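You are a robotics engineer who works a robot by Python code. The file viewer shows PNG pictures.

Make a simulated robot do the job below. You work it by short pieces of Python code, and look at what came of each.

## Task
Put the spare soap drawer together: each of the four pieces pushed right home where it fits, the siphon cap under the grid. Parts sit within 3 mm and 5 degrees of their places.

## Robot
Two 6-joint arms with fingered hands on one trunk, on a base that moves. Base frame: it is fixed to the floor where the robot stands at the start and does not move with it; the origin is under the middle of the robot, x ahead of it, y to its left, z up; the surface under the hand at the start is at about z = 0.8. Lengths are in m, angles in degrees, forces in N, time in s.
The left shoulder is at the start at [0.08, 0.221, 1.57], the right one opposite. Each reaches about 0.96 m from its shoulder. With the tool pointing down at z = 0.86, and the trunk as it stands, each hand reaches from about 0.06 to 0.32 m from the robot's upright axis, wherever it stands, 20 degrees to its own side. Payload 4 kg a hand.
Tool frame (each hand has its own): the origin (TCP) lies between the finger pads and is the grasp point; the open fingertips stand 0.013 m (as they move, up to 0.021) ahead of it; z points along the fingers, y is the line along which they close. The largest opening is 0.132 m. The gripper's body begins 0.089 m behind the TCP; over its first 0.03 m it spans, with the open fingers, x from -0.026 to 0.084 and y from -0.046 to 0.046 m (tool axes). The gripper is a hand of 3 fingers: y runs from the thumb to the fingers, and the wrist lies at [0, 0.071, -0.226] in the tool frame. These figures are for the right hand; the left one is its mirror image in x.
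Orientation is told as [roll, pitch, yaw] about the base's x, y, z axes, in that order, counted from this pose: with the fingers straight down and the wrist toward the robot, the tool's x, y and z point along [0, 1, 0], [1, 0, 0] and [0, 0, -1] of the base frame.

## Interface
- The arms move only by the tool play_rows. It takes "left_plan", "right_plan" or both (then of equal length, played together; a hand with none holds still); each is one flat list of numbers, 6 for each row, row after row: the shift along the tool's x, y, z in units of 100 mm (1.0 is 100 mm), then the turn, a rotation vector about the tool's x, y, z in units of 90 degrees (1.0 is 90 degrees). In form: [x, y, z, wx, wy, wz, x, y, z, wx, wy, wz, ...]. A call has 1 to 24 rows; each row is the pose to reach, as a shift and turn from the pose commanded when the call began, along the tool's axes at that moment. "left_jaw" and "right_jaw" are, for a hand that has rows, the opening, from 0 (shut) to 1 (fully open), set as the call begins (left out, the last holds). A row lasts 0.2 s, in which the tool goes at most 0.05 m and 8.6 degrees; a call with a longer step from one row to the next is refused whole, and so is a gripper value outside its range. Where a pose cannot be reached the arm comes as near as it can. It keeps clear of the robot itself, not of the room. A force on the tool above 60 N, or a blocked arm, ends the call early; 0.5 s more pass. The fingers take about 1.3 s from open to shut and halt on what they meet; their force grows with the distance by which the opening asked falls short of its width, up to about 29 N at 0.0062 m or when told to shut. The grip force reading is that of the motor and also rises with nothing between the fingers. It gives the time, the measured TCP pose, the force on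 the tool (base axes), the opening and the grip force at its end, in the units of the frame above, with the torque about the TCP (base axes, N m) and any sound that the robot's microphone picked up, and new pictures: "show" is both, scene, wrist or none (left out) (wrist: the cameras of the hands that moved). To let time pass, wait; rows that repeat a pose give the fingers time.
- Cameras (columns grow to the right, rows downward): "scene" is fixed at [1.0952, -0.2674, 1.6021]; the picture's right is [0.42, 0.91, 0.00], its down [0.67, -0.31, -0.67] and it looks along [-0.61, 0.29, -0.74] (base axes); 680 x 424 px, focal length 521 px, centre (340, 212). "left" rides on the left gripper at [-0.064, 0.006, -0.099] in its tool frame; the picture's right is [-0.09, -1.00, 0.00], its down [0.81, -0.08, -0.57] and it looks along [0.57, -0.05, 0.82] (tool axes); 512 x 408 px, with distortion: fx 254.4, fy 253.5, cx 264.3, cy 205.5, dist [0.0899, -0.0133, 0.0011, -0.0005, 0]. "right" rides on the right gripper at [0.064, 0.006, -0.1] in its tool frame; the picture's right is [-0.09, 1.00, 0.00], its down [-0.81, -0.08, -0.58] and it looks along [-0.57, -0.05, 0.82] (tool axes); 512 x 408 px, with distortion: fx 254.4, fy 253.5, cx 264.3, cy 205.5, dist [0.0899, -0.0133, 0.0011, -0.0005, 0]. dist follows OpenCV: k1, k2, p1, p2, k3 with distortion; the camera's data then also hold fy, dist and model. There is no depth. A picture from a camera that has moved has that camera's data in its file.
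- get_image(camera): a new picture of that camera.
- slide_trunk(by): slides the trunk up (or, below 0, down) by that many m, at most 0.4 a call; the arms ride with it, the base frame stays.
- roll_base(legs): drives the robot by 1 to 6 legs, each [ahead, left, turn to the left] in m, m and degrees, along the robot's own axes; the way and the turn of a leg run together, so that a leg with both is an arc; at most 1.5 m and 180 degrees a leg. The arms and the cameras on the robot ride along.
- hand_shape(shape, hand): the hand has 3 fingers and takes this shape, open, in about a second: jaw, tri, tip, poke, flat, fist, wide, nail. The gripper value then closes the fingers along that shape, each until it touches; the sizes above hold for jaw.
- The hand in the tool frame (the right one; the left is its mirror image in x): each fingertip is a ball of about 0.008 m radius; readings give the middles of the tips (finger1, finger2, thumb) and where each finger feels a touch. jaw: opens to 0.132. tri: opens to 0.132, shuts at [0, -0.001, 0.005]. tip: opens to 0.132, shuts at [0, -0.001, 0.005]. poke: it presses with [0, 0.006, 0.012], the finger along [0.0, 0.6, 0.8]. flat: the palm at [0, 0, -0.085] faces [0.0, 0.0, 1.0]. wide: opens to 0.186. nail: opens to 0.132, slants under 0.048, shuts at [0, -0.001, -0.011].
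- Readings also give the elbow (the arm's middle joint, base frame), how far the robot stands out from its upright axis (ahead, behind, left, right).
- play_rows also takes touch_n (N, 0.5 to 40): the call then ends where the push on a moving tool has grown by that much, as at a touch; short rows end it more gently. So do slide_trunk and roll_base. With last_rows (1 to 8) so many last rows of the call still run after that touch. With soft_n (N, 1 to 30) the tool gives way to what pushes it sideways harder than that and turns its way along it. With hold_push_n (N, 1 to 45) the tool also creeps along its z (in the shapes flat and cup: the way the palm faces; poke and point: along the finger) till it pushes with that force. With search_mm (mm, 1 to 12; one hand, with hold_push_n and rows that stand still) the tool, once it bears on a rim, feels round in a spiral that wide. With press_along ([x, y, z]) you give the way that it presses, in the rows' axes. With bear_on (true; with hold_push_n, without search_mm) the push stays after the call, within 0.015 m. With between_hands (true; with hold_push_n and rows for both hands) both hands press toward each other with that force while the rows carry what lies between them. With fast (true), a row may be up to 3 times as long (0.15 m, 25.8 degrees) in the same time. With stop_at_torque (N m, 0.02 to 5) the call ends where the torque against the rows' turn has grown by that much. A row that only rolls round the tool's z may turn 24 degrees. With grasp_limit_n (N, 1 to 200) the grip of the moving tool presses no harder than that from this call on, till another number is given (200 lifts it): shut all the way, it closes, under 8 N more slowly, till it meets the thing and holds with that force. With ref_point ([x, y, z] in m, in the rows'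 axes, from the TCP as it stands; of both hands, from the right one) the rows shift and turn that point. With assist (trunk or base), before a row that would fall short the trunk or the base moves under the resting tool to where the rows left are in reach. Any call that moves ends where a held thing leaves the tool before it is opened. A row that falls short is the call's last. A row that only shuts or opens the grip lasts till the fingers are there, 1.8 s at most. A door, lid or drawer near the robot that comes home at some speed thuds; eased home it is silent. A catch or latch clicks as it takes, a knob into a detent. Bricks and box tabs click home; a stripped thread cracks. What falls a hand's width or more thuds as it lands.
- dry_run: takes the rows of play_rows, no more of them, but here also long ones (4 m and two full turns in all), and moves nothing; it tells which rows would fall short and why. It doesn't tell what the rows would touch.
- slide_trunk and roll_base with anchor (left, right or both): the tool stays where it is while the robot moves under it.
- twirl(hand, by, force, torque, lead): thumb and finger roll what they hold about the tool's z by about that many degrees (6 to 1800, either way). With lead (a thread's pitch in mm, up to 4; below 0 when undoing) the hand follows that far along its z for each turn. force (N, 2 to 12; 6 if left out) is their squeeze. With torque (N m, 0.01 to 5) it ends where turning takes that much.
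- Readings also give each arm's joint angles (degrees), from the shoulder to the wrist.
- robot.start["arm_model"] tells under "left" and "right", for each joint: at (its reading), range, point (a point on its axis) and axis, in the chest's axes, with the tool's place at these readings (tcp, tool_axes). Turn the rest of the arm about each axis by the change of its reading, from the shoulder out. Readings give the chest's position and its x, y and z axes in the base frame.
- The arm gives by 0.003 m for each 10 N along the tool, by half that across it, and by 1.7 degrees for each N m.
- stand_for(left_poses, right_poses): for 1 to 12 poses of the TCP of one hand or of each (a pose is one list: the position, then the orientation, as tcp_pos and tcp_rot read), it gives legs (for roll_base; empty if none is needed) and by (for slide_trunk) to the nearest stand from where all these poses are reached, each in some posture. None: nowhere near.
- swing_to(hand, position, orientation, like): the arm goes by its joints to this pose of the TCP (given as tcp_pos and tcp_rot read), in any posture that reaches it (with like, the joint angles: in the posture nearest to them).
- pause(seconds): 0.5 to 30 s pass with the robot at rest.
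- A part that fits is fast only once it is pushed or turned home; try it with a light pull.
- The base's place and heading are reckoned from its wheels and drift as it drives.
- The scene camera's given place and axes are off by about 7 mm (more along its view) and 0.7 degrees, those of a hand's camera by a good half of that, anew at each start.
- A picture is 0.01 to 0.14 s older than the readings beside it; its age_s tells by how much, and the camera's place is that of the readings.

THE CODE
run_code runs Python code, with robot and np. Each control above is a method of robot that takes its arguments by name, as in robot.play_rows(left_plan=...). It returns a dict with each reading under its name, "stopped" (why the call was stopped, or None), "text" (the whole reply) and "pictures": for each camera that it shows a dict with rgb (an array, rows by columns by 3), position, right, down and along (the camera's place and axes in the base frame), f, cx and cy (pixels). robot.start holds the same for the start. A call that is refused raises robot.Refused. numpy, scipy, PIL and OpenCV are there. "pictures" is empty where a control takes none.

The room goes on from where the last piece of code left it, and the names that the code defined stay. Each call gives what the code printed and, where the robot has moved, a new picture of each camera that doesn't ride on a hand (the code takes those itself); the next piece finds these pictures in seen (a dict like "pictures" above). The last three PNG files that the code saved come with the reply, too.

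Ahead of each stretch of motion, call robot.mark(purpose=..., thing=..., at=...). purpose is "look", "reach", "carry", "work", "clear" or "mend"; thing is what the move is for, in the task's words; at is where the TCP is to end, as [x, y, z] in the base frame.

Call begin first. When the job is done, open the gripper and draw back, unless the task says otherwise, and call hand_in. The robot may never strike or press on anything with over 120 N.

Request:
begin()

```text
The code runs in /workdir/runs/start0.
time_s: 0.0
left_tcp_pos: [0.7294, 0.2212, 1.0744]
left_tcp_rot: [0.0, -28.6, 0.0]
left_wrist_force: [0.4, 0.4, 0.7]
left_moment: [0.04, -0.03, -0.01]
left_finger_gap: 0.1321
left_gripper_force: 0.1
left_shape: jaw
left_fingertips: [[-0.0117, 0.0745, 0.0053], [0.012, 0.0739, 0.0044], [-0.0003, -0.0739, 0.0039]]
left_joint angles: [0.0, 36.6, 0.0, 62.6, 0.0, -110.3, 0.0]
left_elbow: [0.332, 0.219, 1.2947]
right_tcp_pos: [0.6738, -0.1142, 1.0707]
right_tcp_rot: [0.0, 0.2, 0.1]
right_wrist_force: [-0.9, -0.8, -0.5]
right_moment: [0.01, 0.03, 0.0]
right_finger_gap: 0.1319
right_gripper_force: 0.2
right_shape: jaw
right_fingertips: [[0.0123, 0.0739, 0.0044], [-0.0117, 0.0743, 0.0051], [-0.0005, -0.0755, 0.0046]]
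right_joint angles: [-9.2, 60.8, 0.0, 15.2, 6.5, -115.3, 9.9]
right_elbow: [0.4218, -0.1651, 1.4226]
trunk travel left (down, up): [-0.823, 0.017]
robot x, y, heading: [-0.0006, -0.0002, -0.0]
stands out: [0.807, 0.29, 0.293, 0.303]
chest position: [0.0059, 0.0003, 1.5711]
chest axes: [[1.0, 0.0, -0.0039], [0.0, 1.0, -0.0003], [0.0039, 0.0003, 1.0]]
at 0 s; pictures: scene
```

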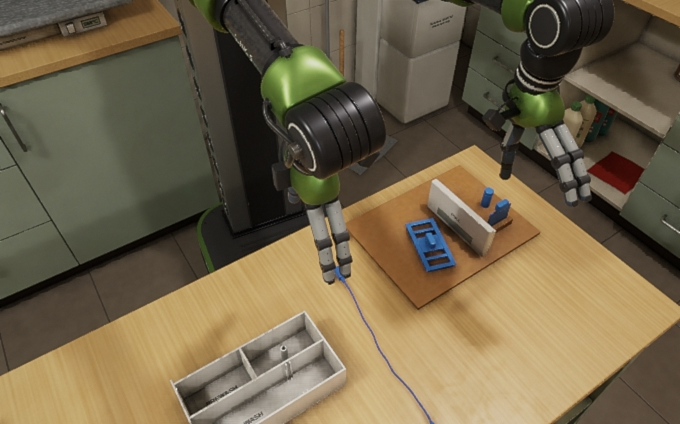

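```python
from PIL import Image
import cv2, json
print(robot.start.keys())
print(robot.start['text'] if 'text' in robot.start else '')
print(robot.start['arm_model'])
def sv(name,rgb,scale=1,box=None):
    im=Image.fromarray(rgb)
    if box: im=im.crop(box)
    if scale!=1: im=im.resize((int(im.width*scale),int(im.height*scale)),Image.LANCZOS)
    im.save(name)
P={}
for c in ['scene','left','right']:
    r=robot.get_image(camera=c)
    P[c]=r['pictures'][c]
    print({k:v for k,v in P[c].items() if k!='rgb'})
sv('s.png',P['scene']['rgb'],5,(340,140,560,320))
sv('l.png',P['left']['rgb'],2)
sv('r.png',P['right']['rgb'],2)
```

```text
dict_keys(['stopped', 'text', 'time_s', 'left_tcp_pos', 'left_tcp_rot', 'left_wrist_force', 'left_moment', 'left_finger_gap', 'left_gripper_force', 'left_shape', 'left_fingertips', 'left_joint angles', 'left_elbow', 'right_tcp_pos', 'right_tcp_rot', 'right_wrist_force', 'right_moment', 'right_finger_gap', 'right_gripper_force', 'right_shape', 'right_fingertips', 'right_joint angles', 'right_elbow', 'trunk travel left (down, up)', 'robot x, y, heading', 'stands out', 'chest position', 'chest axes', 'pictures', 'arm_model'])
time_s: 0.0
left_tcp_pos: [0.7294, 0.2212, 1.0744]
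left_tcp_rot: [0.0, -28.6, 0.0]
left_wrist_force: [0.4, 0.4, 0.7]
left_moment: [0.04, -0.03, -0.01]
left_finger_gap: 0.1321
left_gripper_force: 0.1
left_shape: jaw
left_fingertips: [[-0.0117, 0.0745, 0.0053], [0.012, 0.0739, 0.0044], [-0.0003, -0.0739, 0.0039]]
left_joint angles: [0.0, 36.6, 0.0, 62.6, 0.0, -110.3, 0.0]
left_elbow: [0.332, 0.219, 1.2947]
right_tcp_pos: [0.6738, -0.1142, 1.0707]
right_tcp_rot: [0.0, 0.2, 0.1]
right_wrist_force: [-0.9, -0.8, -0.5]
right_moment: [0.01, 0.03, 0.0]
right_finger_gap: 0.1319
right_gripper_force: 0.2
right_shape: jaw
right_fingertips: [[0.0123, 0.0739, 0.0044], [-0.0117, 0.0743, 0.0051], [-0.0005, -0.0755, 0.0046]]
right_joint angles: [-9.2, 60.8, 0.0, 15.2, 6.5, -115.3, 9.9]
right_elbow: [0.4218, -0.1651, 1.4226]
trunk travel left (down, up): [-0.823, 0.017]
robot x, y, heading: [-0.0006, -0.0002, -0.0]
stands out: [0.807, 0.29, 0.293, 0.303]
chest position: [0.0059, 0.0003, 1.5711]
chest axes: [[1.0, 0.0, -0.0039], [0.0, 1.0, -0.0003], [0.0039, 0.0003, 1.0]]
{'left': {'at': [0.0, 36.58, 0.0, 62.58, 0.0, -110.35, 0.0], 'range': [[-107.0, 107.0], [-66.0, 124.0], [0.0, 0.0], [2.0, 147.0], [-164.0, 164.0], [-115.0, 115.0], [-172.0, 172.0]], 'point': [[0.0734, 0.2203, 0.1041], [0.0738, 0.2203, 0.0005], [0.1412, 0.2204, -0.0896], [0.3288, 0.2204, -0.277], [0.443, 0.2204, -0.2966], [0.6725, 0.2204, -0.2586], [0.6592, 0.2204, -0.3274]], 'axis': [[-0.0039, -0.0003, 1.0], [0.0, -1.0, -0.0003], [0.0, 0.0, 0.0], [0.0, -1.0, -0.0003], [-0.9866, 0.0001, -0.1632], [0.0, -1.0, -0.0004], [0.1901, -0.0004, 0.9818]], 'slides': [False, False, False, False, False, False, False], 'tcp': [0.7202, 0.2205, -0.4902], 'tool_axes': [[0.0, 1.0, 0.0004], [0.8743, -0.0002, 0.4854], [0.4854, 0.0003, -0.8743]]}, 'right': {'at': [-9.17, 60.81, 0.0, 15.15, 6.49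, -115.34, 9.85], 'range': [[-107.0, 107.0], [-66.0, 124.0], [0.0, 0.0], [2.0, 147.0], [-164.0, 164.0], [-115.0, 115.0], [-172.0, 172.0]], 'point': [[0.0734, -0.2214, 0.104], [0.0738, -0.2213, 0.0004], [0.171, -0.2057, -0.0541], [0.4158, -0.1661, -0.148], [0.5118, -0.1507, -0.211], [0.7348, -0.1147, -0.2665], [0.6901, -0.1147, -0.3204]], 'axis': [[0.0039, 0.0003, -1.0], [0.1594, -0.9872, 0.0003], [0.0, 0.0, 0.0], [0.1594, -0.9872, 0.0003], [0.9587, 0.1547, -0.2387], [0.1318, -0.9852, -0.1094], [-0.6382, 0.0002, -0.7699]], 'slides': [False, False, False, False, False, False, False], 'tcp': [0.6654, -0.1146, -0.4926], 'tool_axes': [[0.0, 1.0, 0.0002], [1.0, 0.0, 0.006], [0.006, 0.0002, -1.0]]}}
{'position': array([ 1.0952, -0.2674,  1.6021]), 'right': array([0.425 , 0.9052, 0.    ]), 'down': array([ 0.6702, -0.3147, -0.6722]), 'along': array([-0.6084,  0.2857, -0.7404]), 'f': 520.8, 'cx': 340.0, 'cy': 212.0, 'age_s': 0.067}
{'position': array([0.6861, 0.1573, 1.164 ]), 'right': array([-0.8746, -0.093 , -0.4759]), 'down': array([-0.3419,  0.8144,  0.469 ]), 'along': array([ 0.344 ,  0.5728, -0.744 ]), 'f': 254.4, 'cx': 264.3, 'cy': 205.5, 'fy': 253.5, 'dist': array([ 0.0899, -0.0133,  0.0011, -0.0005,  0.    ]), 'model': 'radial', 'age_s': 0.039}
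{'position': array([ 0.6802, -0.0492,  1.1711]), 'right': array([ 0.9957, -0.0925, -0.0023]), 'down': array([-0.0743, -0.8149,  0.5748]), 'along': array([-0.0551, -0.5722, -0.8183]), 'f': 254.4, 'cx': 264.3, 'cy': 205.5, 'fy': 253.5, 'dist': array([ 0.0899, -0.0133,  0.0011, -0.0005,  0.    ]), 'model': 'radial', 'age_s': 0.021}
at 0 s; pictures: s.png, l.png, r.png
```

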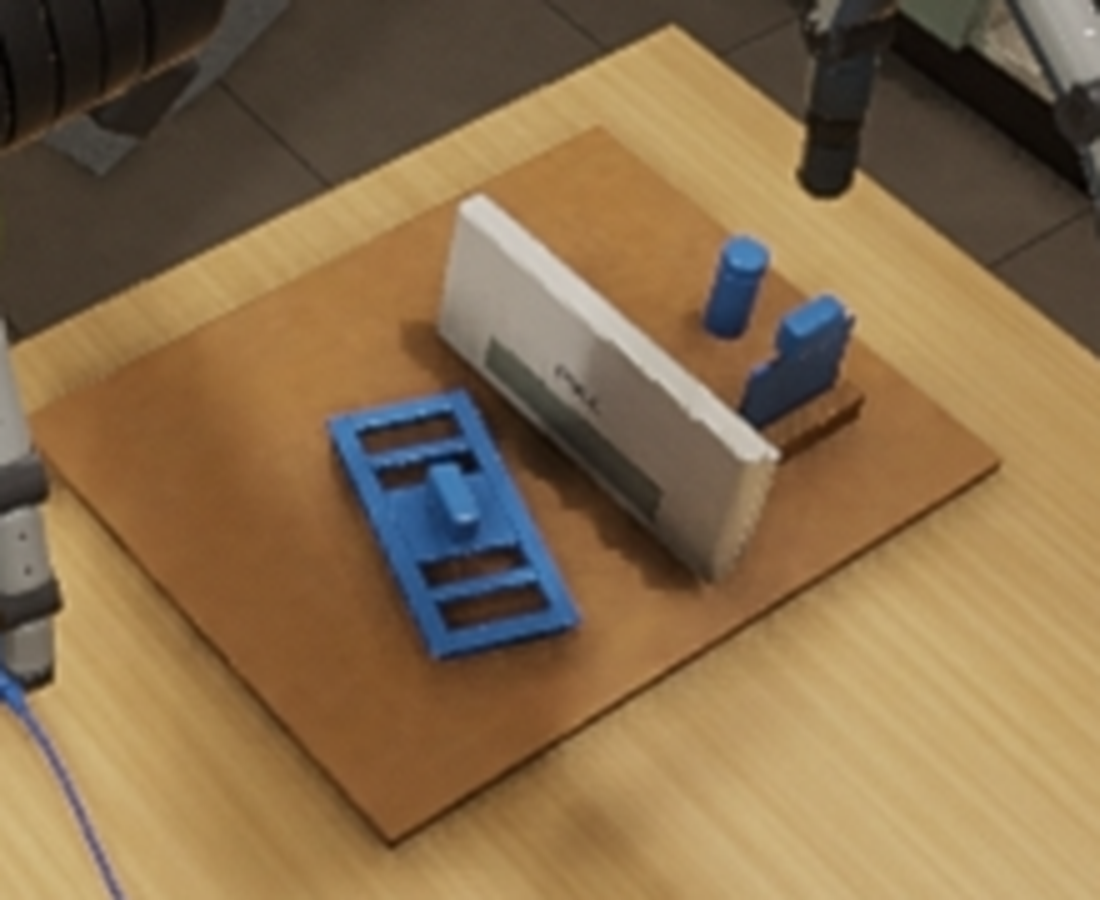

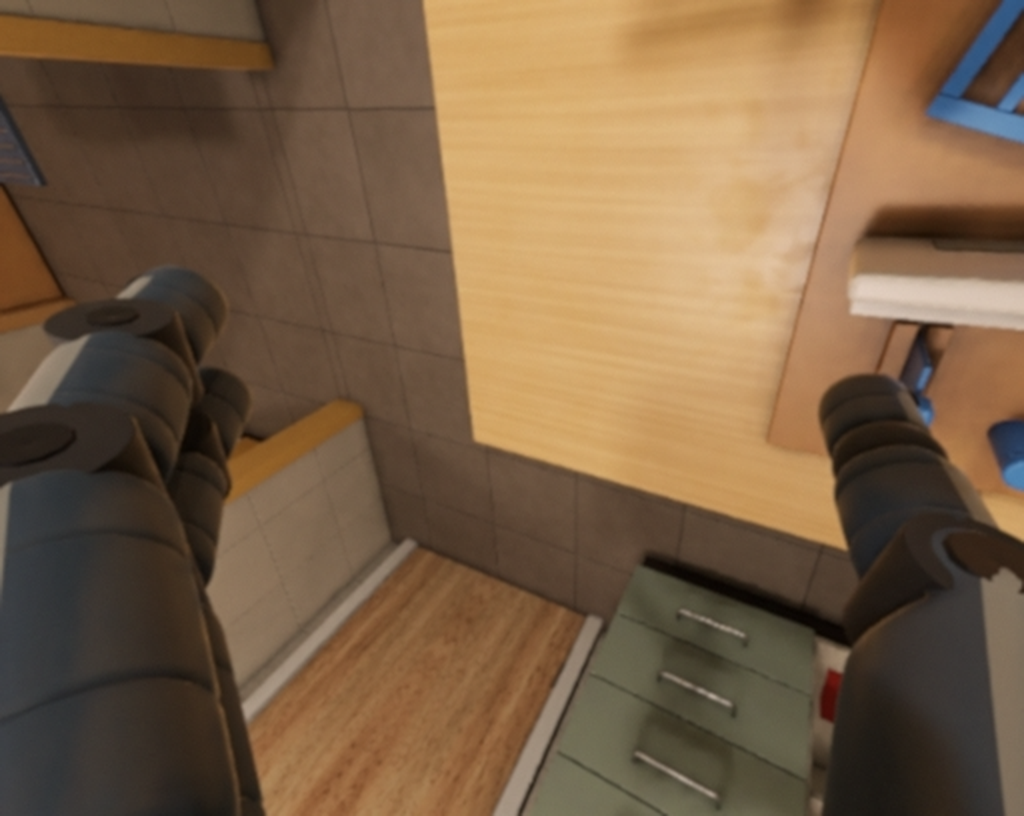

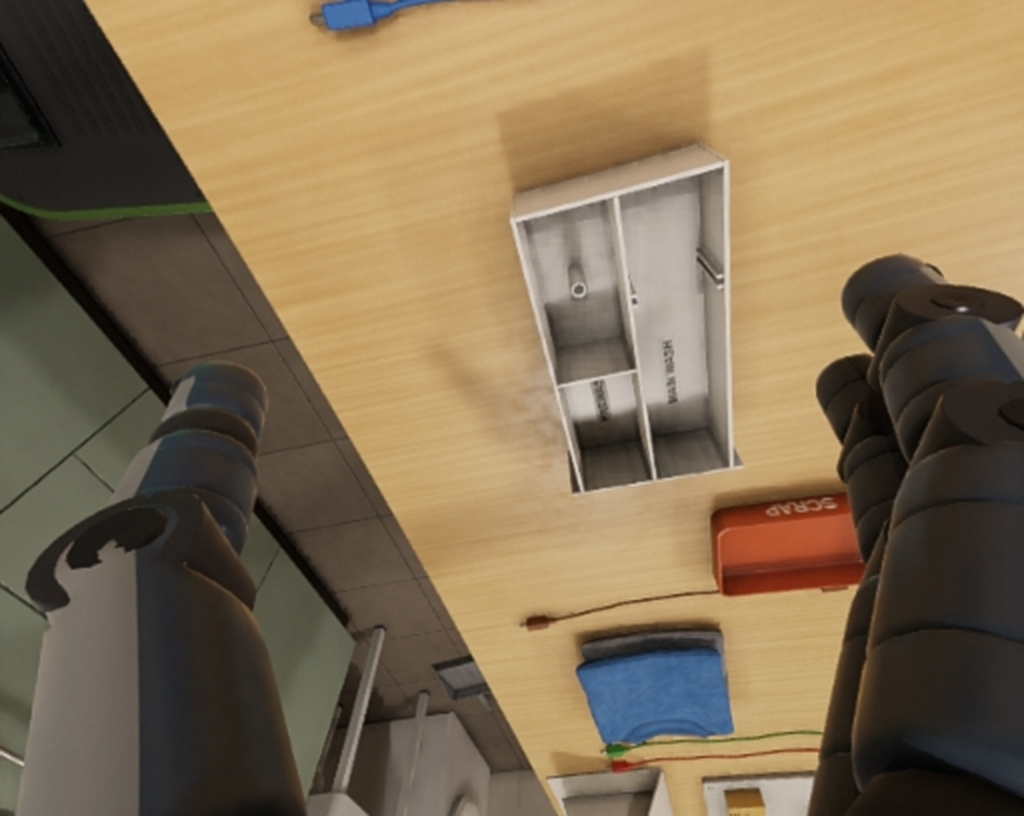

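```python
sv('s.png',P['scene']['rgb'],5,(160,290,360,424))
sv('r.png',P['right']['rgb'],6,(235,60,395,260))
sv('l.png',P['left']['rgb'],5,(360,0,512,270))
```

```text
at 0 s; pictures: s.png, r.png, l.png
```

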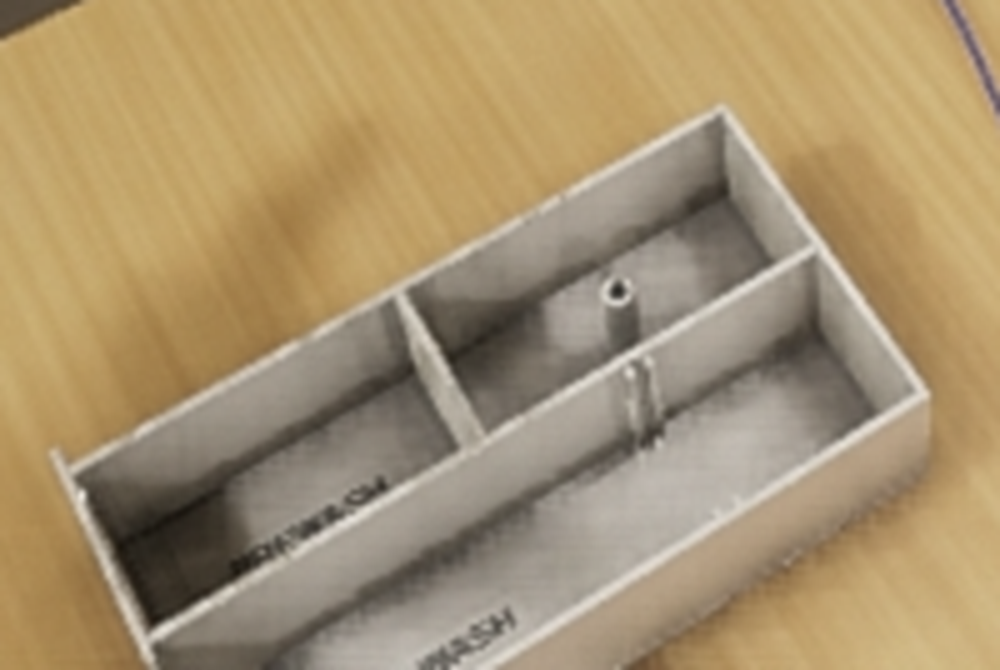

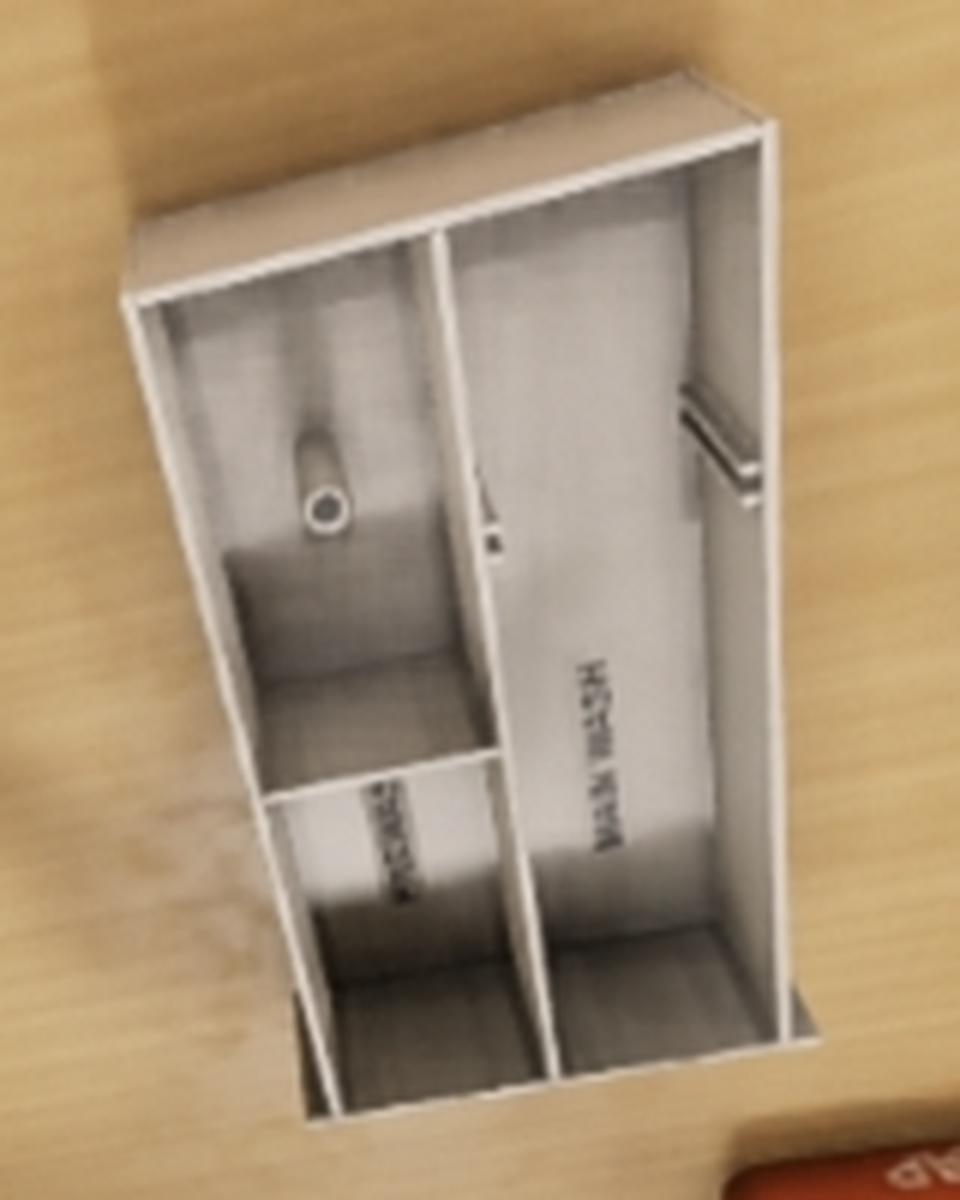

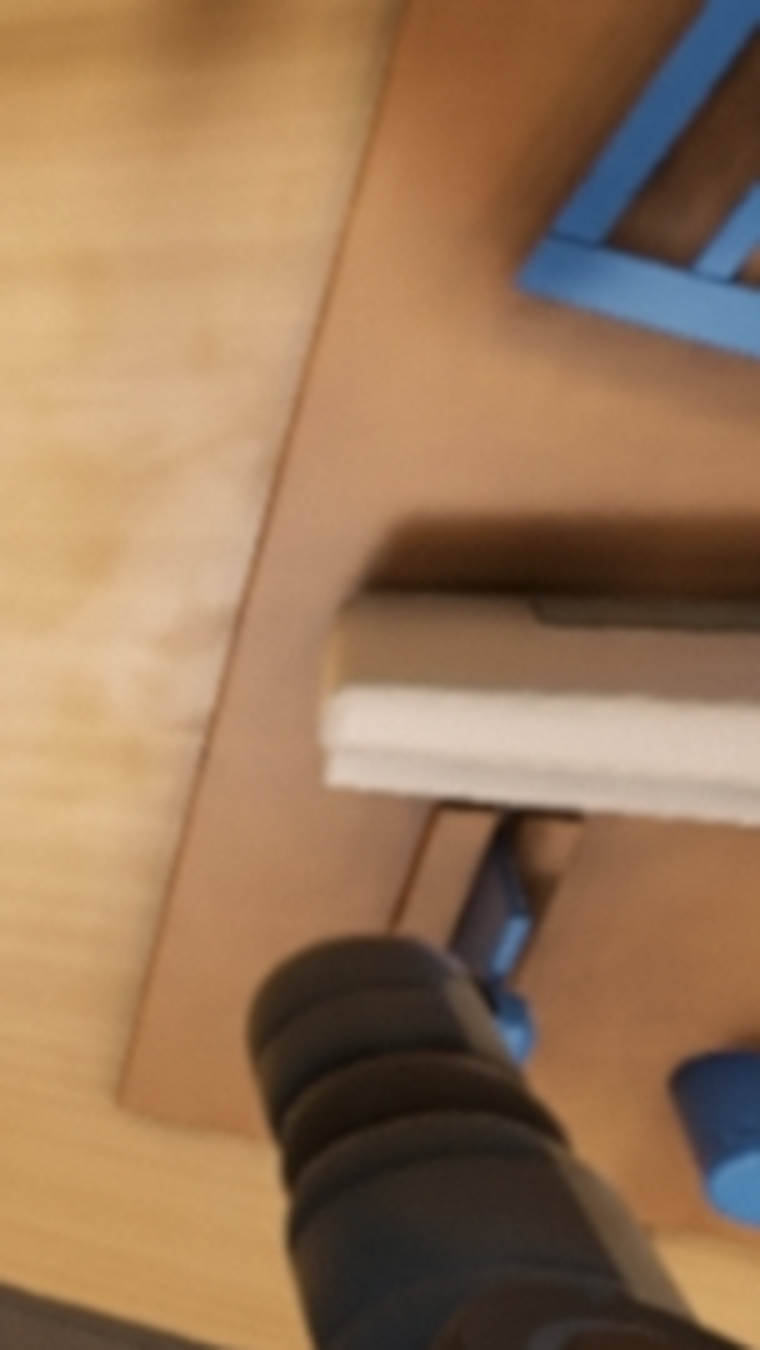

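```python
from scipy.spatial.transform import Rotation as Rot
from scipy.optimize import least_squares
np.set_printoptions(precision=4,suppress=True,linewidth=150)
def camR(p):
    R=np.array([p['right'],p['down'],p['along']],float).T
    u,s,vt=np.linalg.svd(R); return u@vt
def Kd(p):
    K=np.array([[p['f'],0,p['cx']],[0,p.get('fy',p['f']),p['cy']],[0,0,1.]])
    return K,np.array(p.get('dist',np.zeros(5)),float)
def ray(p,uv):
    K,d=Kd(p)
    x=cv2.undistortPointsIter(np.array([[uv]],float),K,d,None,None,(3,100,1e-9))[0,0]
    v=camR(p)@np.array([x[0],x[1],1.]); return np.array(p['position'],float),v/np.linalg.norm(v)
def onz(p,uv,z):
    o,v=ray(p,uv); return o+v*(z-o[2])/v[2]
def proj(p,X):
    X=np.atleast_2d(np.array(X,float)); K,d=Kd(p)
    Xc=(X-p['position'])@camR(p)
    return cv2.projectPoints(Xc,np.zeros(3),np.zeros(3),K,d)[0][:,0]
def tri(obs):
    A=np.zeros((3,3));b=np.zeros(3);rs=[]
    for p,uv in obs:
        o,v=ray(p,uv);M=np.eye(3)-np.outer(v,v);A+=M;b+=M@o;rs.append((o,M))
    X=np.linalg.solve(A,b)
    return X,[round(float(np.linalg.norm(M@(X-o)))*1000,1) for o,M in rs]
def cz(u,v,s,x0,y0): return (x0+u/s-0.5,y0+v/s-0.5)
S0,L0,R0=P['scene'],P['left'],P['right']
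s=lambda u,v:cz(u,v,5,160,290); r=lambda u,v:cz(u,v,6,235,60)
pairs={'backL':(s(722,105),r(123,297)),'backR':(s(928,395),r(776,120)),'mid':(s(815,248),r(438,230)),'post':(s(617,290),r(327,510)),'crossL':(s(400,290),r(262,802)),'crossM':(s(480,438),r(503,752)),'flL':(s(55,452),r(307,1120)),'midF':(s(150,637),r(555,1080))}
for k,(a,b) in pairs.items(): print(k,*tri([(S0,a),(R0,b)]))
s2=lambda u,v:cz(u,v,5,340,140); l=lambda u,v:cz(u,v,5,360,0)
pairs={'matcorner':(s2(1000,462),l(120,1103)),'gridcorner':(s2(578,620),l(517,285)),'panel top':(s2(745,462),l(335,688)),'panel bot':(s2(712,582),l(345,597))}
for k,(a,b) in pairs.items(): print(k,*tri([(S0,a),(L0,b)]))
```

```text
backL [ 0.6609 -0.1277  0.8639] [0.9, 0.9]
backR [ 0.7802 -0.1099  0.8642] [1.0, 1.0]
mid [ 0.7211 -0.1213  0.8644] [0.7, 0.7]
post [ 0.6996 -0.1806  0.8475] [0.9, 0.9]
crossL [ 0.6807 -0.2436  0.866 ] [0.7, 0.7]
crossM [ 0.7366 -0.2363  0.8647] [1.3, 1.3]
flL [ 0.6863 -0.352   0.8625] [1.2, 1.2]
midF [ 0.7532 -0.3399  0.8653] [1.0, 1.0]
matcorner [0.6561 0.3807 0.8012] [0.4, 0.4]
gridcorner [0.6596 0.1721 0.8202] [1.6, 1.6]
panel top [0.661  0.2316 0.8823] [0.8, 0.8]
panel bot [0.6621 0.2316 0.813 ] [2.2, 2.2]
at 0 s; pictures: none, as the robot has not moved
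```

```python
for n,uv in {'edge1':(0,376),'edge2':(200,278),'edge3':(345,210),'corner':(474,145),'farcorner':(680,320),'e4':(548,423)}.items(): print(n,onz(S0,uv,0.8))
for n,(uv,z) in {'mat1':(s2(600,127),.803),'mat2':(s2(1000,462),.803),'mat3':(s2(392,843),.803),'mat4':(s2(30,415),.803),
 'g1':(s2(328,420),.82),'g2':(s2(466,390),.82),'g3':(s2(578,620),.82),'g4':(s2(436,655),.82),
 'capbot':(s2(727,322),.803),'captop':(s2(745,252),.85),
 'p1':(s2(458,207),.882),'p2':(s2(480,193),.882),'p3':(s2(778,452),.882),'p4':(s2(745,462),.882),'pb1':(s2(438,330),.805),'pb2':(s2(712,582),.805),
 'dv1':(s2(785,322),.87),'dv2':(s2(835,300),.87),'dv3':(s2(748,375),.855),'dv4':(s2(853,315),.855)}.items(): print(n,onz(S0,uv,z))
print(tri([(S0,s2(745,252)),(L0,l(755,1185))]))
for hand in ['left','right']:
    poses=[[0.6,0.14,0.85,0,0,0],[0.58,0.23,0.88,0,0,90],[0.57,0.33,0.86,0,0,0],[0.7,-0.18,0.86,0,0,0],[0.755,-0.34,0.87,0,0,90],[0.755,-0.34,0.97,0,0,90]]
    try:
        print(hand,robot.stand_for(**{hand+'_poses':poses})['text'])
    except Exception as e: print(e)
```

```text
edge1 [ 0.5266 -0.6081  0.8   ]
edge2 [ 0.4756 -0.265   0.8   ]
edge3 [0.4354 0.0539 0.8   ]
corner [0.3773 0.4184 0.8   ]
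farcorner [0.9202 0.4723 0.8   ]
e4 [0.9628 0.1442 0.8   ]
mat1 [0.4232 0.3462 0.803 ]
mat2 [0.6571 0.3797 0.803 ]
mat3 [0.7058 0.0682 0.803 ]
mat4 [0.4694 0.0388 0.803 ]
g1 [0.5355 0.1384 0.82  ]
g2 [0.5452 0.1966 0.82  ]
g3 [0.6607 0.1733 0.82  ]
g4 [0.652 0.117 0.82 ]
capbot [0.5472 0.3264 0.803 ]
captop [0.5504 0.3212 0.85  ]
p1 [0.5048 0.2085 0.882 ]
p2 [0.5018 0.2207 0.882 ]
p3 [0.6625 0.2461 0.882 ]
p4 [0.6613 0.2325 0.882 ]
pb1 [0.501  0.2128 0.805 ]
pb2 [0.659  0.2384 0.805 ]
dv1 [0.6026 0.2969 0.87  ]
dv2 [0.6013 0.3215 0.87  ]
dv3 [0.6094 0.2785 0.855 ]
dv4 [0.6008 0.335  0.855 ]
(array([0.5498, 0.3205, 0.8499]), [0.9, 0.9])
left legs: None
by: None
right legs: None
by: None
at 0 s; pictures: scene
```

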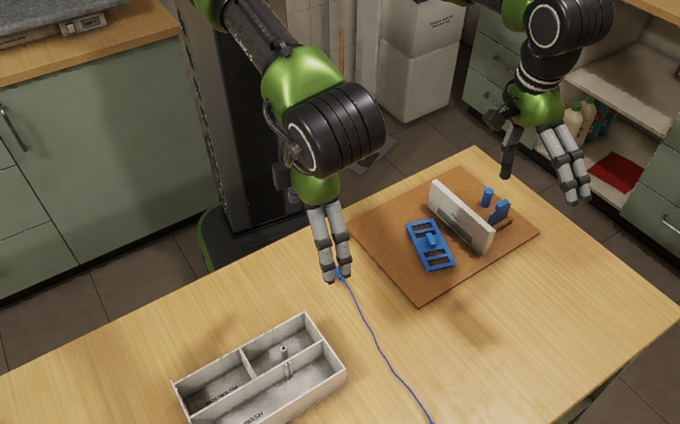

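```python
RN=np.array([[0,1,0],[1,0,0],[0,0,-1.]]).T
def rpy2R(rpy): return Rot.from_euler('xyz',rpy,degrees=True).as_matrix()@RN
def R2rpy(R): return Rot.from_matrix(R@RN.T).as_euler('xyz',degrees=True)
AM=robot.start['arm_model']
def rotm(a,t):
    a=np.array(a,float);n=np.linalg.norm(a)
    if n<1e-6: return np.eye(3)
    a=a/n;K=np.array([[0,-a[2],a[1]],[a[2],0,-a[0]],[-a[1],a[0],0]])
    return np.eye(3)+np.sin(t)*K+(1-np.cos(t))*K@K
def fk(h,q,pts=False):
    m=AM[h];R=np.eye(3);t=np.zeros(3);PP=[];AX=[]
    for i in range(7):
        p=np.array(m['point'][i]);PP.append(R@p+t);AX.append(R@np.array(m['axis'][i]))
        Ri=rotm(m['axis'][i],np.radians(q[i]-m['at'][i]))
        t=t+R@(p-Ri@p);R=R@Ri
    T=R@np.array(m['tcp'])+t;RR=R@np.array(m['tool_axes']).T
    return (T,RR,np.array(PP),np.array(AX)) if pts else (T,RR)
IDX=[0,1,3,4,5,6]
def ik(h,pos,R,chest,q0,it=60):
    # chest=(x,y,z,heading)
    Rc=rotm([0,0,1],np.radians(chest[3]));p=Rc.T@(np.array(pos)-np.array(chest[:3]));Rt=Rc.T@R
    q=np.array(q0,float);rg=np.array(AM[h]['range'])
    for k in range(it):
        T,RR,PP,AX=fk(h,q,True)
        e=np.r_[p-T,0.3*Rot.from_matrix(Rt@RR.T).as_rotvec()]
        if np.linalg.norm(e)<2e-4: break
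        J=np.array([np.r_[np.cross(AX[i],T-PP[i]),0.3*AX[i]] for i in IDX]).T
        dq=J.T@np.linalg.solve(J@J.T+1e-4*np.eye(6),e)
        dq*=min(1,0.4/np.abs(dq).max())
        q[IDX]+=np.degrees(dq);q=np.clip(q,rg[:,0],rg[:,1])
    return q,np.linalg.norm(e)
def iks(h,pos,R,chest):
    out=[]
    for j7 in [-130,-45,45,130]:
        for j6 in [-70]:
            q,e=ik(h,pos,R,chest,[0,40,0,60,0,j6,j7])
            if e<1e-3 and not any(np.abs(q-o).max()<3 for o in out): out.append(q)
    return out
for h in ['left','right']:
    T,RR,PP,AX=fk(h,AM[h]['at'],True); print(h,T,PP)
import time
t0=time.time()
for cz_ in [1.4,1.25,1.1]:
  for yaw in [0,90,-90,180]:
    for h in ['left','right']:
        res=[]
        for pos in [(0.55,0.32,0.85),(0.6,0.155,0.84),(0.7,-0.18,0.86),(0.755,-0.34,0.87)]:
            o=iks(h,pos,rpy2R([0,0,yaw+8]),(0.1,0,cz_,0)); res.append(np.round(o[0][IDX]).astype(int).tolist() if o else None)
        print(cz_,yaw,h,res)
print(time.time()-t0)
```

```text
left [ 0.7202  0.2205 -0.4902] [[ 0.0734  0.2203  0.1041]
 [ 0.0738  0.2203  0.0005]
 [ 0.1412  0.2204 -0.0896]
 [ 0.3288  0.2204 -0.277 ]
 [ 0.443   0.2204 -0.2966]
 [ 0.6725  0.2204 -0.2586]
 [ 0.6592  0.2204 -0.3274]]
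right [ 0.6654 -0.1146 -0.4926] [[ 0.0734 -0.2214  0.104 ]
 [ 0.0738 -0.2213  0.0004]
 [ 0.171  -0.2057 -0.0541]
 [ 0.4158 -0.1661 -0.148 ]
 [ 0.5118 -0.1507 -0.211 ]
 [ 0.7348 -0.1147 -0.2665]
 [ 0.6901 -0.1147 -0.3204]]
1.4 0 left [None, None, None, None]
1.4 0 right [None, [-38, 47, 30, 20, -112, 32], None, None]
1.4 90 left [[25, 4, 100, 41, -112, 86], [1, 5, 97, 40, -95, 103], [-33, 41, 46, 33, -63, 122], None]
1.4 90 right [None, [-47, 41, 42, -32, -108, -54], [-12, 23, 75, -40, -99, -92], [5, 31, 64, -39, -86, -103]]
1.4 -90 left [[4, 1, 103, -41, -103, -97], [-17, 11, 89, -39, -114, -77], None, None]
1.4 -90 right [[-51, 40, 46, 33, -61, 123], [-35, 24, 71, 36, -77, 114], [3, 25, 73, 40, -103, 87], [18, 42, 45, 37, -104, 68]]
1.4 180 left [[16, -9, 114, 6, -65, 171], [-12, -3, 106, -14, -66, -159], [-42, 41, 46, -33, -63, -121], None]
1.4 180 right [[-60, 41, 44, -35, -63, -118], [-46, 20, 76, -26, -66, -138], None, [14, 23, 77, 16, -63, 155]]
1.25 0 left [None, None, None, None]
1.25 0 right [None, None, None, None]
1.25 90 left [None, [1, 12, 114, 44, -113, 120], [-33, 42, 69, 30, -83, 135], None]
1.25 90 right [None, None, None, [5, 36, 81, -40, -103, -117]]
1.25 -90 left [None, None, None, None]
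1.25 -90 right [[-51, 41, 69, 29, -82, 136], [-35, 28, 89, 35, -96, 128], None, None]
1.25 180 left [None, [-12, 5, 123, -13, -91, -165], [-42, 42, 69, -30, -84, -134], None]
1.25 180 right [[-60, 42, 68, -31, -83, -132], [-46, 25, 94, -23, -87, -148], None, [14, 29, 93, 14, -85, 161]]
1.1 0 left [None, None, None, None]
1.1 0 right [None, None, None, None]
1.1 90 left [None, None, [-33, 52, 76, 30, -98, 143], None]
1.1 90 right [None, None, None, None]
1.1 -90 left [None, None, None, None]
1.1 -90 right [[-51, 51, 77, 29, -97, 144], [-35, 40, 97, 38, -111, 140], None, None]
1.1 180 left [None, None, [-42, 53, 76, -30, -99, -142], None]
1.1 180 right [[-60, 52, 75, -31, -99, -141], [-46, 38, 102, -24, -105, -156], None, [14, 43, 98, 14, -103, 166]]
11.57714056968689
at 0 s; pictures: none, as the robot has not moved
```

```python
for z in [0.05,0.15,0.25]:
    print(z,[onz(S0,uv,z) for uv in [(197,240),(207,212),(211,272)]], [onz(R0,uv,z) for uv in [(0,98),(30,108),(105,103)]])
POS={'cap_p':((0.55,0.32,0.845),-82,110),'cap_d':((0.70,-0.18,0.85),-82,90),'cap_dh':((0.70,-0.18,0.95),-82,90),
 'div_p':((0.602,0.31,0.865),8,45),'div_ph':((0.602,0.31,0.96),8,45),'div_d':((0.76,-0.175,0.87),-82,90),'div_dh':((0.76,-0.175,0.96),-82,90),
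 'grid_p':((0.598,0.156,0.84),-101,130),'grid_d':((0.70,-0.18,0.875),-172,160),'grid_dh':((0.70,-0.18,0.95),-172,160),
 'pan_p':((0.582,0.227,0.865),-82,110),'pan_d':((0.755,-0.35,0.865),-82,70),'pan_dh':((0.755,-0.35,0.96),-82,70)}
def margin(h,q):
    rg=np.array(AM[h]['range'])[IDX];qq=q[IDX]
    return np.minimum(qq-rg[:,0],rg[:,1]-qq)
t0=time.time()
for ch in [(0.06,0.1,1.38,0),(0.1,0.1,1.38,0),(0.1,0.12,1.42,0),(0.08,0.15,1.40,0),(0.08,0.2,1.40,0),(0.08,0.2,1.45,0),(0.05,0.2,1.42,0)]:
    print(ch)
    o={}
    for k,(p,y,j7) in POS.items():
        q,e=ik('right',p,rpy2R([0,0,y]),ch,[0,30,0,60,0,-90,j7])
        m=margin('right',q)
        o[k]=(int(m.min()),int(np.argmin(m))) if e<1e-3 else 'X%.0f'%(e*1000)
    print(o)
print(time.time()-t0)
```

```text
0.05 [array([-0.2821, -0.227 ,  0.05  ]), array([-0.4078, -0.1531,  0.05  ]), array([-0.1127, -0.2195,  0.05  ])] [array([-0.3762, -0.2245,  0.05  ]), array([-0.2903, -0.2665,  0.05  ]), array([ 0.0075, -0.2648,  0.05  ])]
0.15 [array([-0.1934, -0.2296,  0.15  ]), array([-0.311 , -0.1605,  0.15  ]), array([-0.0349, -0.2226,  0.15  ])] [array([-0.2819, -0.2089,  0.15  ]), array([-0.2037, -0.2471,  0.15  ]), array([ 0.0675, -0.2456,  0.15  ])]
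0.25 [array([-0.1047, -0.2322,  0.25  ]), array([-0.2141, -0.1678,  0.25  ]), array([ 0.0429, -0.2257,  0.25  ])] [array([-0.1877, -0.1932,  0.25  ]), array([-0.1172, -0.2277,  0.25  ]), array([ 0.1275, -0.2264,  0.25  ])]
(0.06, 0.1, 1.38, 0)
{'cap_p': (40, 4), 'cap_d': (9, 4), 'cap_dh': 'X16', 'div_p': 'X34', 'div_ph': 'X1', 'div_d': (17, 4), 'div_dh': (4, 4), 'grid_p': (37, 4), 'grid_d': (8, 5), 'grid_dh': (6, 5), 'pan_p': (30, 4), 'pan_d': 'X31', 'pan_dh': 'X3'}
(0.1, 0.1, 1.38, 0)
{'cap_p': (39, 4), 'cap_d': (5, 4), 'cap_dh': 'X41', 'div_p': 'X5', 'div_ph': 'X93', 'div_d': (9, 4), 'div_dh': 'X7', 'grid_p': (36, 4), 'grid_d': (8, 5), 'grid_dh': (6, 5), 'pan_p': (29, 4), 'pan_d': 'X1', 'pan_dh': 'X18'}
(0.1, 0.12, 1.42, 0)
{'cap_p': (43, 4), 'cap_d': (9, 4), 'cap_dh': 'X19', 'div_p': 'X10', 'div_ph': 'X75', 'div_d': (15, 4), 'div_dh': (2, 4), 'grid_p': (40, 4), 'grid_d': (12, 5), 'grid_dh': (9, 5), 'pan_p': (32, 4), 'pan_d': 'X30', 'pan_dh': (5, 4)}
(0.08, 0.15, 1.4, 0)
{'cap_p': (38, 4), 'cap_d': (8, 4), 'cap_dh': 'X28', 'div_p': (4, 4), 'div_ph': 'X114', 'div_d': (16, 4), 'div_dh': (2, 4), 'grid_p': (35, 4), 'grid_d': (15, 5), 'grid_dh': (12, 5), 'pan_p': (27, 4), 'pan_d': 'X50', 'pan_dh': 'X18'}
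(0.08, 0.2, 1.4, 0)
{'cap_p': (33, 4), 'cap_d': (8, 4), 'cap_dh': 'X35', 'div_p': 'X49', 'div_ph': 'X168', 'div_d': 'X1', 'div_dh': (2, 4), 'grid_p': (31, 4), 'grid_d': (21, 5), 'grid_dh': (17, 5), 'pan_p': (23, 4), 'pan_d': 'X73', 'pan_dh': 'X42'}
(0.08, 0.2, 1.45, 0)
{'cap_p': (40, 4), 'cap_d': (17, 4), 'cap_dh': (0, 4), 'div_p': (6, 4), 'div_ph': 'X108', 'div_d': 'X26', 'div_dh': (10, 4), 'grid_p': (38, 4), 'grid_d': (24, 5), 'grid_dh': (19, 5), 'pan_p': (29, 4), 'pan_d': 'X88', 'pan_dh': 'X57'}
(0.05, 0.2, 1.42, 0)
{'cap_p': (36, 4), 'cap_d': (19, 4), 'cap_dh': (1, 4), 'div_p': 'X4', 'div_ph': 'X112', 'div_d': 'X34', 'div_dh': 'X1', 'grid_p': (35, 4), 'grid_d': (22, 5), 'grid_dh': (18, 5), 'pan_p': (26, 4), 'pan_d': 'X100', 'pan_dh': 'X71'}
2.6611459255218506
at 0 s; pictures: none, as the robot has not moved
```

```python
print('rear cabinet',[onz(S0,uv,0) for uv in [(0,303),(100,266),(195,228)]], 'top',[onz(S0,uv,0.9) for uv in [(0,78),(178,27)]])
print('left cabinet',[onz(S0,uv,0) for uv in [(465,105),(500,135),(620,225),(680,275)]], [onz(L0,(u/2,v/2),0) for u,v in [(645,555),(845,635),(410,542),(597,618)]])
print('bins',[onz(S0,uv,0) for uv in [(403,122),(448,105),(378,108)]])
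PA={'cap_p':((0.55,0.32,0.845),-30,80),'cap_ph':((0.55,0.32,0.96),-30,80),'cap_d':((0.70,-0.18,0.85),-82,90),'cap_dh':((0.70,-0.18,0.95),-82,90),
 'div_p':((0.602,0.31,0.865),8,45),'div_ph':((0.602,0.31,0.95),8,45),'div_d':((0.76,-0.175,0.87),-82,90),'div_dh':((0.76,-0.175,0.95),-82,90),
 'grid_p':((0.598,0.156,0.84),-101,130),'grid_ph':((0.598,0.156,0.94),-101,130),'grid_d':((0.70,-0.18,0.875),-172,160),'grid_dh':((0.70,-0.18,0.94),-172,160),
 'pan_p':((0.582,0.227,0.865),-82,110),'pan_ph':((0.582,0.227,0.96),-82,110),'pan_d':((0.755,-0.35,0.865),-82,70),'pan_dh':((0.755,-0.35,0.96),-82,70)}
def chest_for(sh,z,hd):
    Rc=rotm([0,0,1],np.radians(hd));c=np.array([sh[0],sh[1],0])-Rc@np.array([0.0736,-0.2213,0]);return (c[0],c[1],z,hd)
def ev(PL,ch,h='right'):
    o={}
    for k,(p,y,j7) in PL.items():
        R=rpy2R([0,0,y]) if np.isscalar(y) else y
        q,e=ik(h,p,R,ch,[ch[3]*0.5,30,0,60,0,-90,j7],it=40)
        m=margin(h,q)
        o[k]=int(min(m.min(),m[2]-8)) if e<1e-3 else -int(e*1000)-1
    return o
t0=time.time();res=[]
for sx in [0.24,0.28,0.32]:
  for sy in [-0.15,-0.1,-0.05]:
    for z in [1.44,1.48,1.52,1.56]:
        ch=chest_for((sx,sy),z,40);o=ev(PA,ch);res.append((min(o.values()),sx,sy,z,o))
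res.sort(key=lambda a:-a[0])
for a in res[:8]: print(a)
print(time.time()-t0)
```

```text
rear cabinet [array([-0.3406, -0.9402,  0.    ]), array([-0.358 , -0.5919, -0.    ]), array([-0.3914, -0.2169,  0.    ])] top [array([-0.2143, -0.5449,  0.9   ]), array([-0.2746, -0.1052,  0.9   ])]
left cabinet [array([-0.6181,  1.2424,  0.    ]), array([-0.3468,  1.2579,  0.    ]), array([0.3267, 1.3502, 0.    ]), array([0.608 , 1.3676, 0.    ])] [array([0.7674, 1.4186, 0.    ]), array([0.2351, 1.3663, 0.    ]), array([1.7226, 1.972 , 0.    ]), array([0.8572, 1.827 , 0.    ])]
bins [array([-0.6316,  0.8864,  0.    ]), array([-0.655 ,  1.1638,  0.    ]), array([-0.7846,  0.8283,  0.    ])]
(1, 0.32, -0.1, 1.56, {'cap_p': 36, 'cap_ph': 18, 'cap_d': 18, 'cap_dh': 3, 'div_p': 2, 'div_ph': 1, 'div_d': 19, 'div_dh': 7, 'grid_p': 52, 'grid_ph': 36, 'grid_d': 26, 'grid_dh': 21, 'pan_p': 54, 'pan_ph': 41, 'pan_d': 2, 'pan_dh': 1})
(-23, 0.28, -0.1, 1.52, {'cap_p': 29, 'cap_ph': 12, 'cap_d': 14, 'cap_dh': 0, 'div_p': 13, 'div_ph': -23, 'div_d': 16, 'div_dh': 5, 'grid_p': 51, 'grid_ph': 35, 'grid_d': 20, 'grid_dh': 17, 'pan_p': 47, 'pan_ph': 34, 'pan_d': -2, 'pan_dh': 0})
(-25, 0.32, -0.05, 1.56, {'cap_p': 30, 'cap_ph': 14, 'cap_d': 15, 'cap_dh': 0, 'div_p': 12, 'div_ph': -25, 'div_d': 18, 'div_dh': 5, 'grid_p': 53, 'grid_ph': 33, 'grid_d': 35, 'grid_dh': 30, 'pan_p': 50, 'pan_ph': 36, 'pan_d': -24, 'pan_dh': 4})
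(-28, 0.28, -0.1, 1.56, {'cap_p': 26, 'cap_ph': 17, 'cap_d': 21, 'cap_dh': 6, 'div_p': -25, 'div_ph': 4, 'div_d': 24, 'div_dh': 10, 'grid_p': 56, 'grid_ph': 41, 'grid_d': 23, 'grid_dh': 19, 'pan_p': 53, 'pan_ph': 39, 'pan_d': -28, 'pan_dh': 7})
(-28, 0.32, -0.15, 1.52, {'cap_p': 35, 'cap_ph': 18, 'cap_d': 15, 'cap_dh': 2, 'div_p': -8, 'div_ph': 1, 'div_d': 16, 'div_dh': 5, 'grid_p': 40, 'grid_ph': 31, 'grid_d': 12, 'grid_dh': 9, 'pan_p': 50, 'pan_ph': 39, 'pan_d': 10, 'pan_dh': -28})
(-30, 0.24, -0.15, 1.48, {'cap_p': 27, 'cap_ph': 12, 'cap_d': 14, 'cap_dh': 1, 'div_p': -30, 'div_ph': 1, 'div_d': 16, 'div_dh': 6, 'grid_p': 44, 'grid_ph': 36, 'grid_d': 8, 'grid_dh': 6, 'pan_p': 44, 'pan_ph': 31, 'pan_d': 15, 'pan_dh': -6})
(-30, 0.28, -0.15, 1.52, {'cap_p': 24, 'cap_ph': 17, 'cap_d': 17, 'cap_dh': 4, 'div_p': -30, 'div_ph': 4, 'div_d': 19, 'div_dh': 8, 'grid_p': 45, 'grid_ph': 35, 'grid_d': 11, 'grid_dh': 8, 'pan_p': 51, 'pan_ph': 37, 'pan_d': 16, 'pan_dh': 0})
(-31, 0.24, -0.1, 1.52, {'cap_p': 30, 'cap_ph': 12, 'cap_d': 18, 'cap_dh': 3, 'div_p': -23, 'div_ph': 0, 'div_d': 22, 'div_dh': 9, 'grid_p': 54, 'grid_ph': 40, 'grid_d': 19, 'grid_dh': 15, 'pan_p': 46, 'pan_ph': 33, 'pan_d': -31, 'pan_dh': 7})
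8.860984563827515
at 0 s; pictures: none, as the robot has not moved
```

```python
def TR(yaw,tilt=0,roll=0):
    # tilt: tool z leans toward tool +x (turn about the closing axis)
    return rpy2R([0,0,yaw])@rotm([0,1,0],np.radians(tilt))@rotm([1,0,0],np.radians(roll))
def mk(td,tp): return {'cap_p':((0.55,0.32,0.84),-30,80),'cap_ph':((0.55,0.32,0.95),-30,80),'cap_d':((0.70,-0.18,0.84),-82,90),'cap_dh':((0.70,-0.18,0.925),-82,90),
 'div_p':((0.602,0.31,0.865),TR(8,td),45),'div_ph':((0.602,0.31,0.93),TR(8,td),45),'div_d':((0.76,-0.175,0.865),TR(-82,td),90),'div_dh':((0.76,-0.175,0.945),TR(-82,td),90),
 'grid_p':((0.598,0.156,0.83),-101,130),'grid_ph':((0.598,0.156,0.94),-101,130),'grid_d':((0.70,-0.18,0.87),-172,160),'grid_dh':((0.70,-0.18,0.94),-172,160),
 'pan_p':((0.582,0.227,0.86),TR(-82,tp),110),'pan_ph':((0.582,0.227,0.96),TR(-82,tp),110),'pan_d':((0.755,-0.35,0.86),TR(-82,tp),70),'pan_dh':((0.755,-0.35,0.95),TR(-82,tp),70)}
for td,tp in [(10,10),(15,15)]:
  res=[]
  for sx in [0.25,0.28]:
    for sy in [-0.14,-0.11,-0.08]:
      for z in [1.48,1.50,1.52,1.54]:
        ch=chest_for((sx,sy),z,45);o=ev(mk(td,tp),ch);res.append((min(o.values()),sx,sy,z,o))
  res.sort(key=lambda a:-a[0])
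  print(td,tp)
  for a in res[:5]: print(a)
```

```text
10 10
(5, 0.28, -0.11, 1.54, {'cap_p': 29, 'cap_ph': 17, 'cap_d': 20, 'cap_dh': 7, 'div_p': 12, 'div_ph': 5, 'div_d': 24, 'div_dh': 13, 'grid_p': 53, 'grid_ph': 39, 'grid_d': 20, 'grid_dh': 16, 'pan_p': 57, 'pan_ph': 39, 'pan_d': 19, 'pan_dh': 6})
(2, 0.28, -0.11, 1.52, {'cap_p': 31, 'cap_ph': 14, 'cap_d': 16, 'cap_dh': 4, 'div_p': 15, 'div_ph': 2, 'div_d': 21, 'div_dh': 11, 'grid_p': 51, 'grid_ph': 36, 'grid_d': 19, 'grid_dh': 15, 'pan_p': 53, 'pan_ph': 36, 'pan_d': 19, 'pan_dh': 3})
(1, 0.25, -0.14, 1.48, {'cap_p': 29, 'cap_ph': 12, 'cap_d': 14, 'cap_dh': 3, 'div_p': 14, 'div_ph': 1, 'div_d': 20, 'div_dh': 10, 'grid_p': 45, 'grid_ph': 36, 'grid_d': 10, 'grid_dh': 8, 'pan_p': 52, 'pan_ph': 37, 'pan_d': 15, 'pan_dh': 1})
(1, 0.28, -0.14, 1.5, {'cap_p': 31, 'cap_ph': 15, 'cap_d': 15, 'cap_dh': 3, 'div_p': 16, 'div_ph': 2, 'div_d': 20, 'div_dh': 10, 'grid_p': 45, 'grid_ph': 35, 'grid_d': 12, 'grid_dh': 9, 'pan_p': 53, 'pan_ph': 36, 'pan_d': 14, 'pan_dh': 1})
(0, 0.25, -0.11, 1.5, {'cap_p': 28, 'cap_ph': 12, 'cap_d': 15, 'cap_dh': 3, 'div_p': 14, 'div_ph': 0, 'div_d': 21, 'div_dh': 10, 'grid_p': 51, 'grid_ph': 37, 'grid_d': 17, 'grid_dh': 13, 'pan_p': 53, 'pan_ph': 37, 'pan_d': 20, 'pan_dh': 4})
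15 15
(6, 0.28, -0.11, 1.54, {'cap_p': 29, 'cap_ph': 17, 'cap_d': 20, 'cap_dh': 7, 'div_p': 19, 'div_ph': 6, 'div_d': 26, 'div_dh': 16, 'grid_p': 53, 'grid_ph': 39, 'grid_d': 20, 'grid_dh': 16, 'pan_p': 55, 'pan_ph': 37, 'pan_d': 24, 'pan_dh': 8})
(5, 0.28, -0.14, 1.52, {'cap_p': 26, 'cap_ph': 17, 'cap_d': 18, 'cap_dh': 6, 'div_p': 15, 'div_ph': 6, 'div_d': 26, 'div_dh': 15, 'grid_p': 47, 'grid_ph': 36, 'grid_d': 13, 'grid_dh': 10, 'pan_p': 55, 'pan_ph': 37, 'pan_d': 19, 'pan_dh': 5})
(4, 0.25, -0.11, 1.52, {'cap_p': 28, 'cap_ph': 14, 'cap_d': 19, 'cap_dh': 6, 'div_p': 13, 'div_ph': 4, 'div_d': 26, 'div_dh': 15, 'grid_p': 53, 'grid_ph': 40, 'grid_d': 18, 'grid_dh': 14, 'pan_p': 55, 'pan_ph': 37, 'pan_d': 21, 'pan_dh': 8})
(3, 0.28, -0.14, 1.5, {'cap_p': 31, 'cap_ph': 15, 'cap_d': 15, 'cap_dh': 3, 'div_p': 15, 'div_ph': 3, 'div_d': 23, 'div_dh': 13, 'grid_p': 45, 'grid_ph': 35, 'grid_d': 12, 'grid_dh': 9, 'pan_p': 51, 'pan_ph': 34, 'pan_d': 15, 'pan_dh': 3})
(3, 0.28, -0.11, 1.52, {'cap_p': 31, 'cap_ph': 14, 'cap_d': 16, 'cap_dh': 4, 'div_p': 15, 'div_ph': 3, 'div_d': 24, 'div_dh': 13, 'grid_p': 51, 'grid_ph': 36, 'grid_d': 19, 'grid_dh': 15, 'pan_p': 51, 'pan_ph': 34, 'pan_d': 19, 'pan_dh': 5})
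at 0 s; pictures: none, as the robot has not moved
```

```python
def enh(rgb,g=0.6): return (255*(rgb/255.)**g).astype(np.uint8)
sv('s.png',enh(S0['rgb']),3,(0,0,400,330))
sv('r.png',enh(R0['rgb']),3,(0,0,300,408))
sv('s2.png',enh(S0['rgb']),5,(520,300,680,424))
```

```text
at 0 s; pictures: s.png, r.png, s2.png
```

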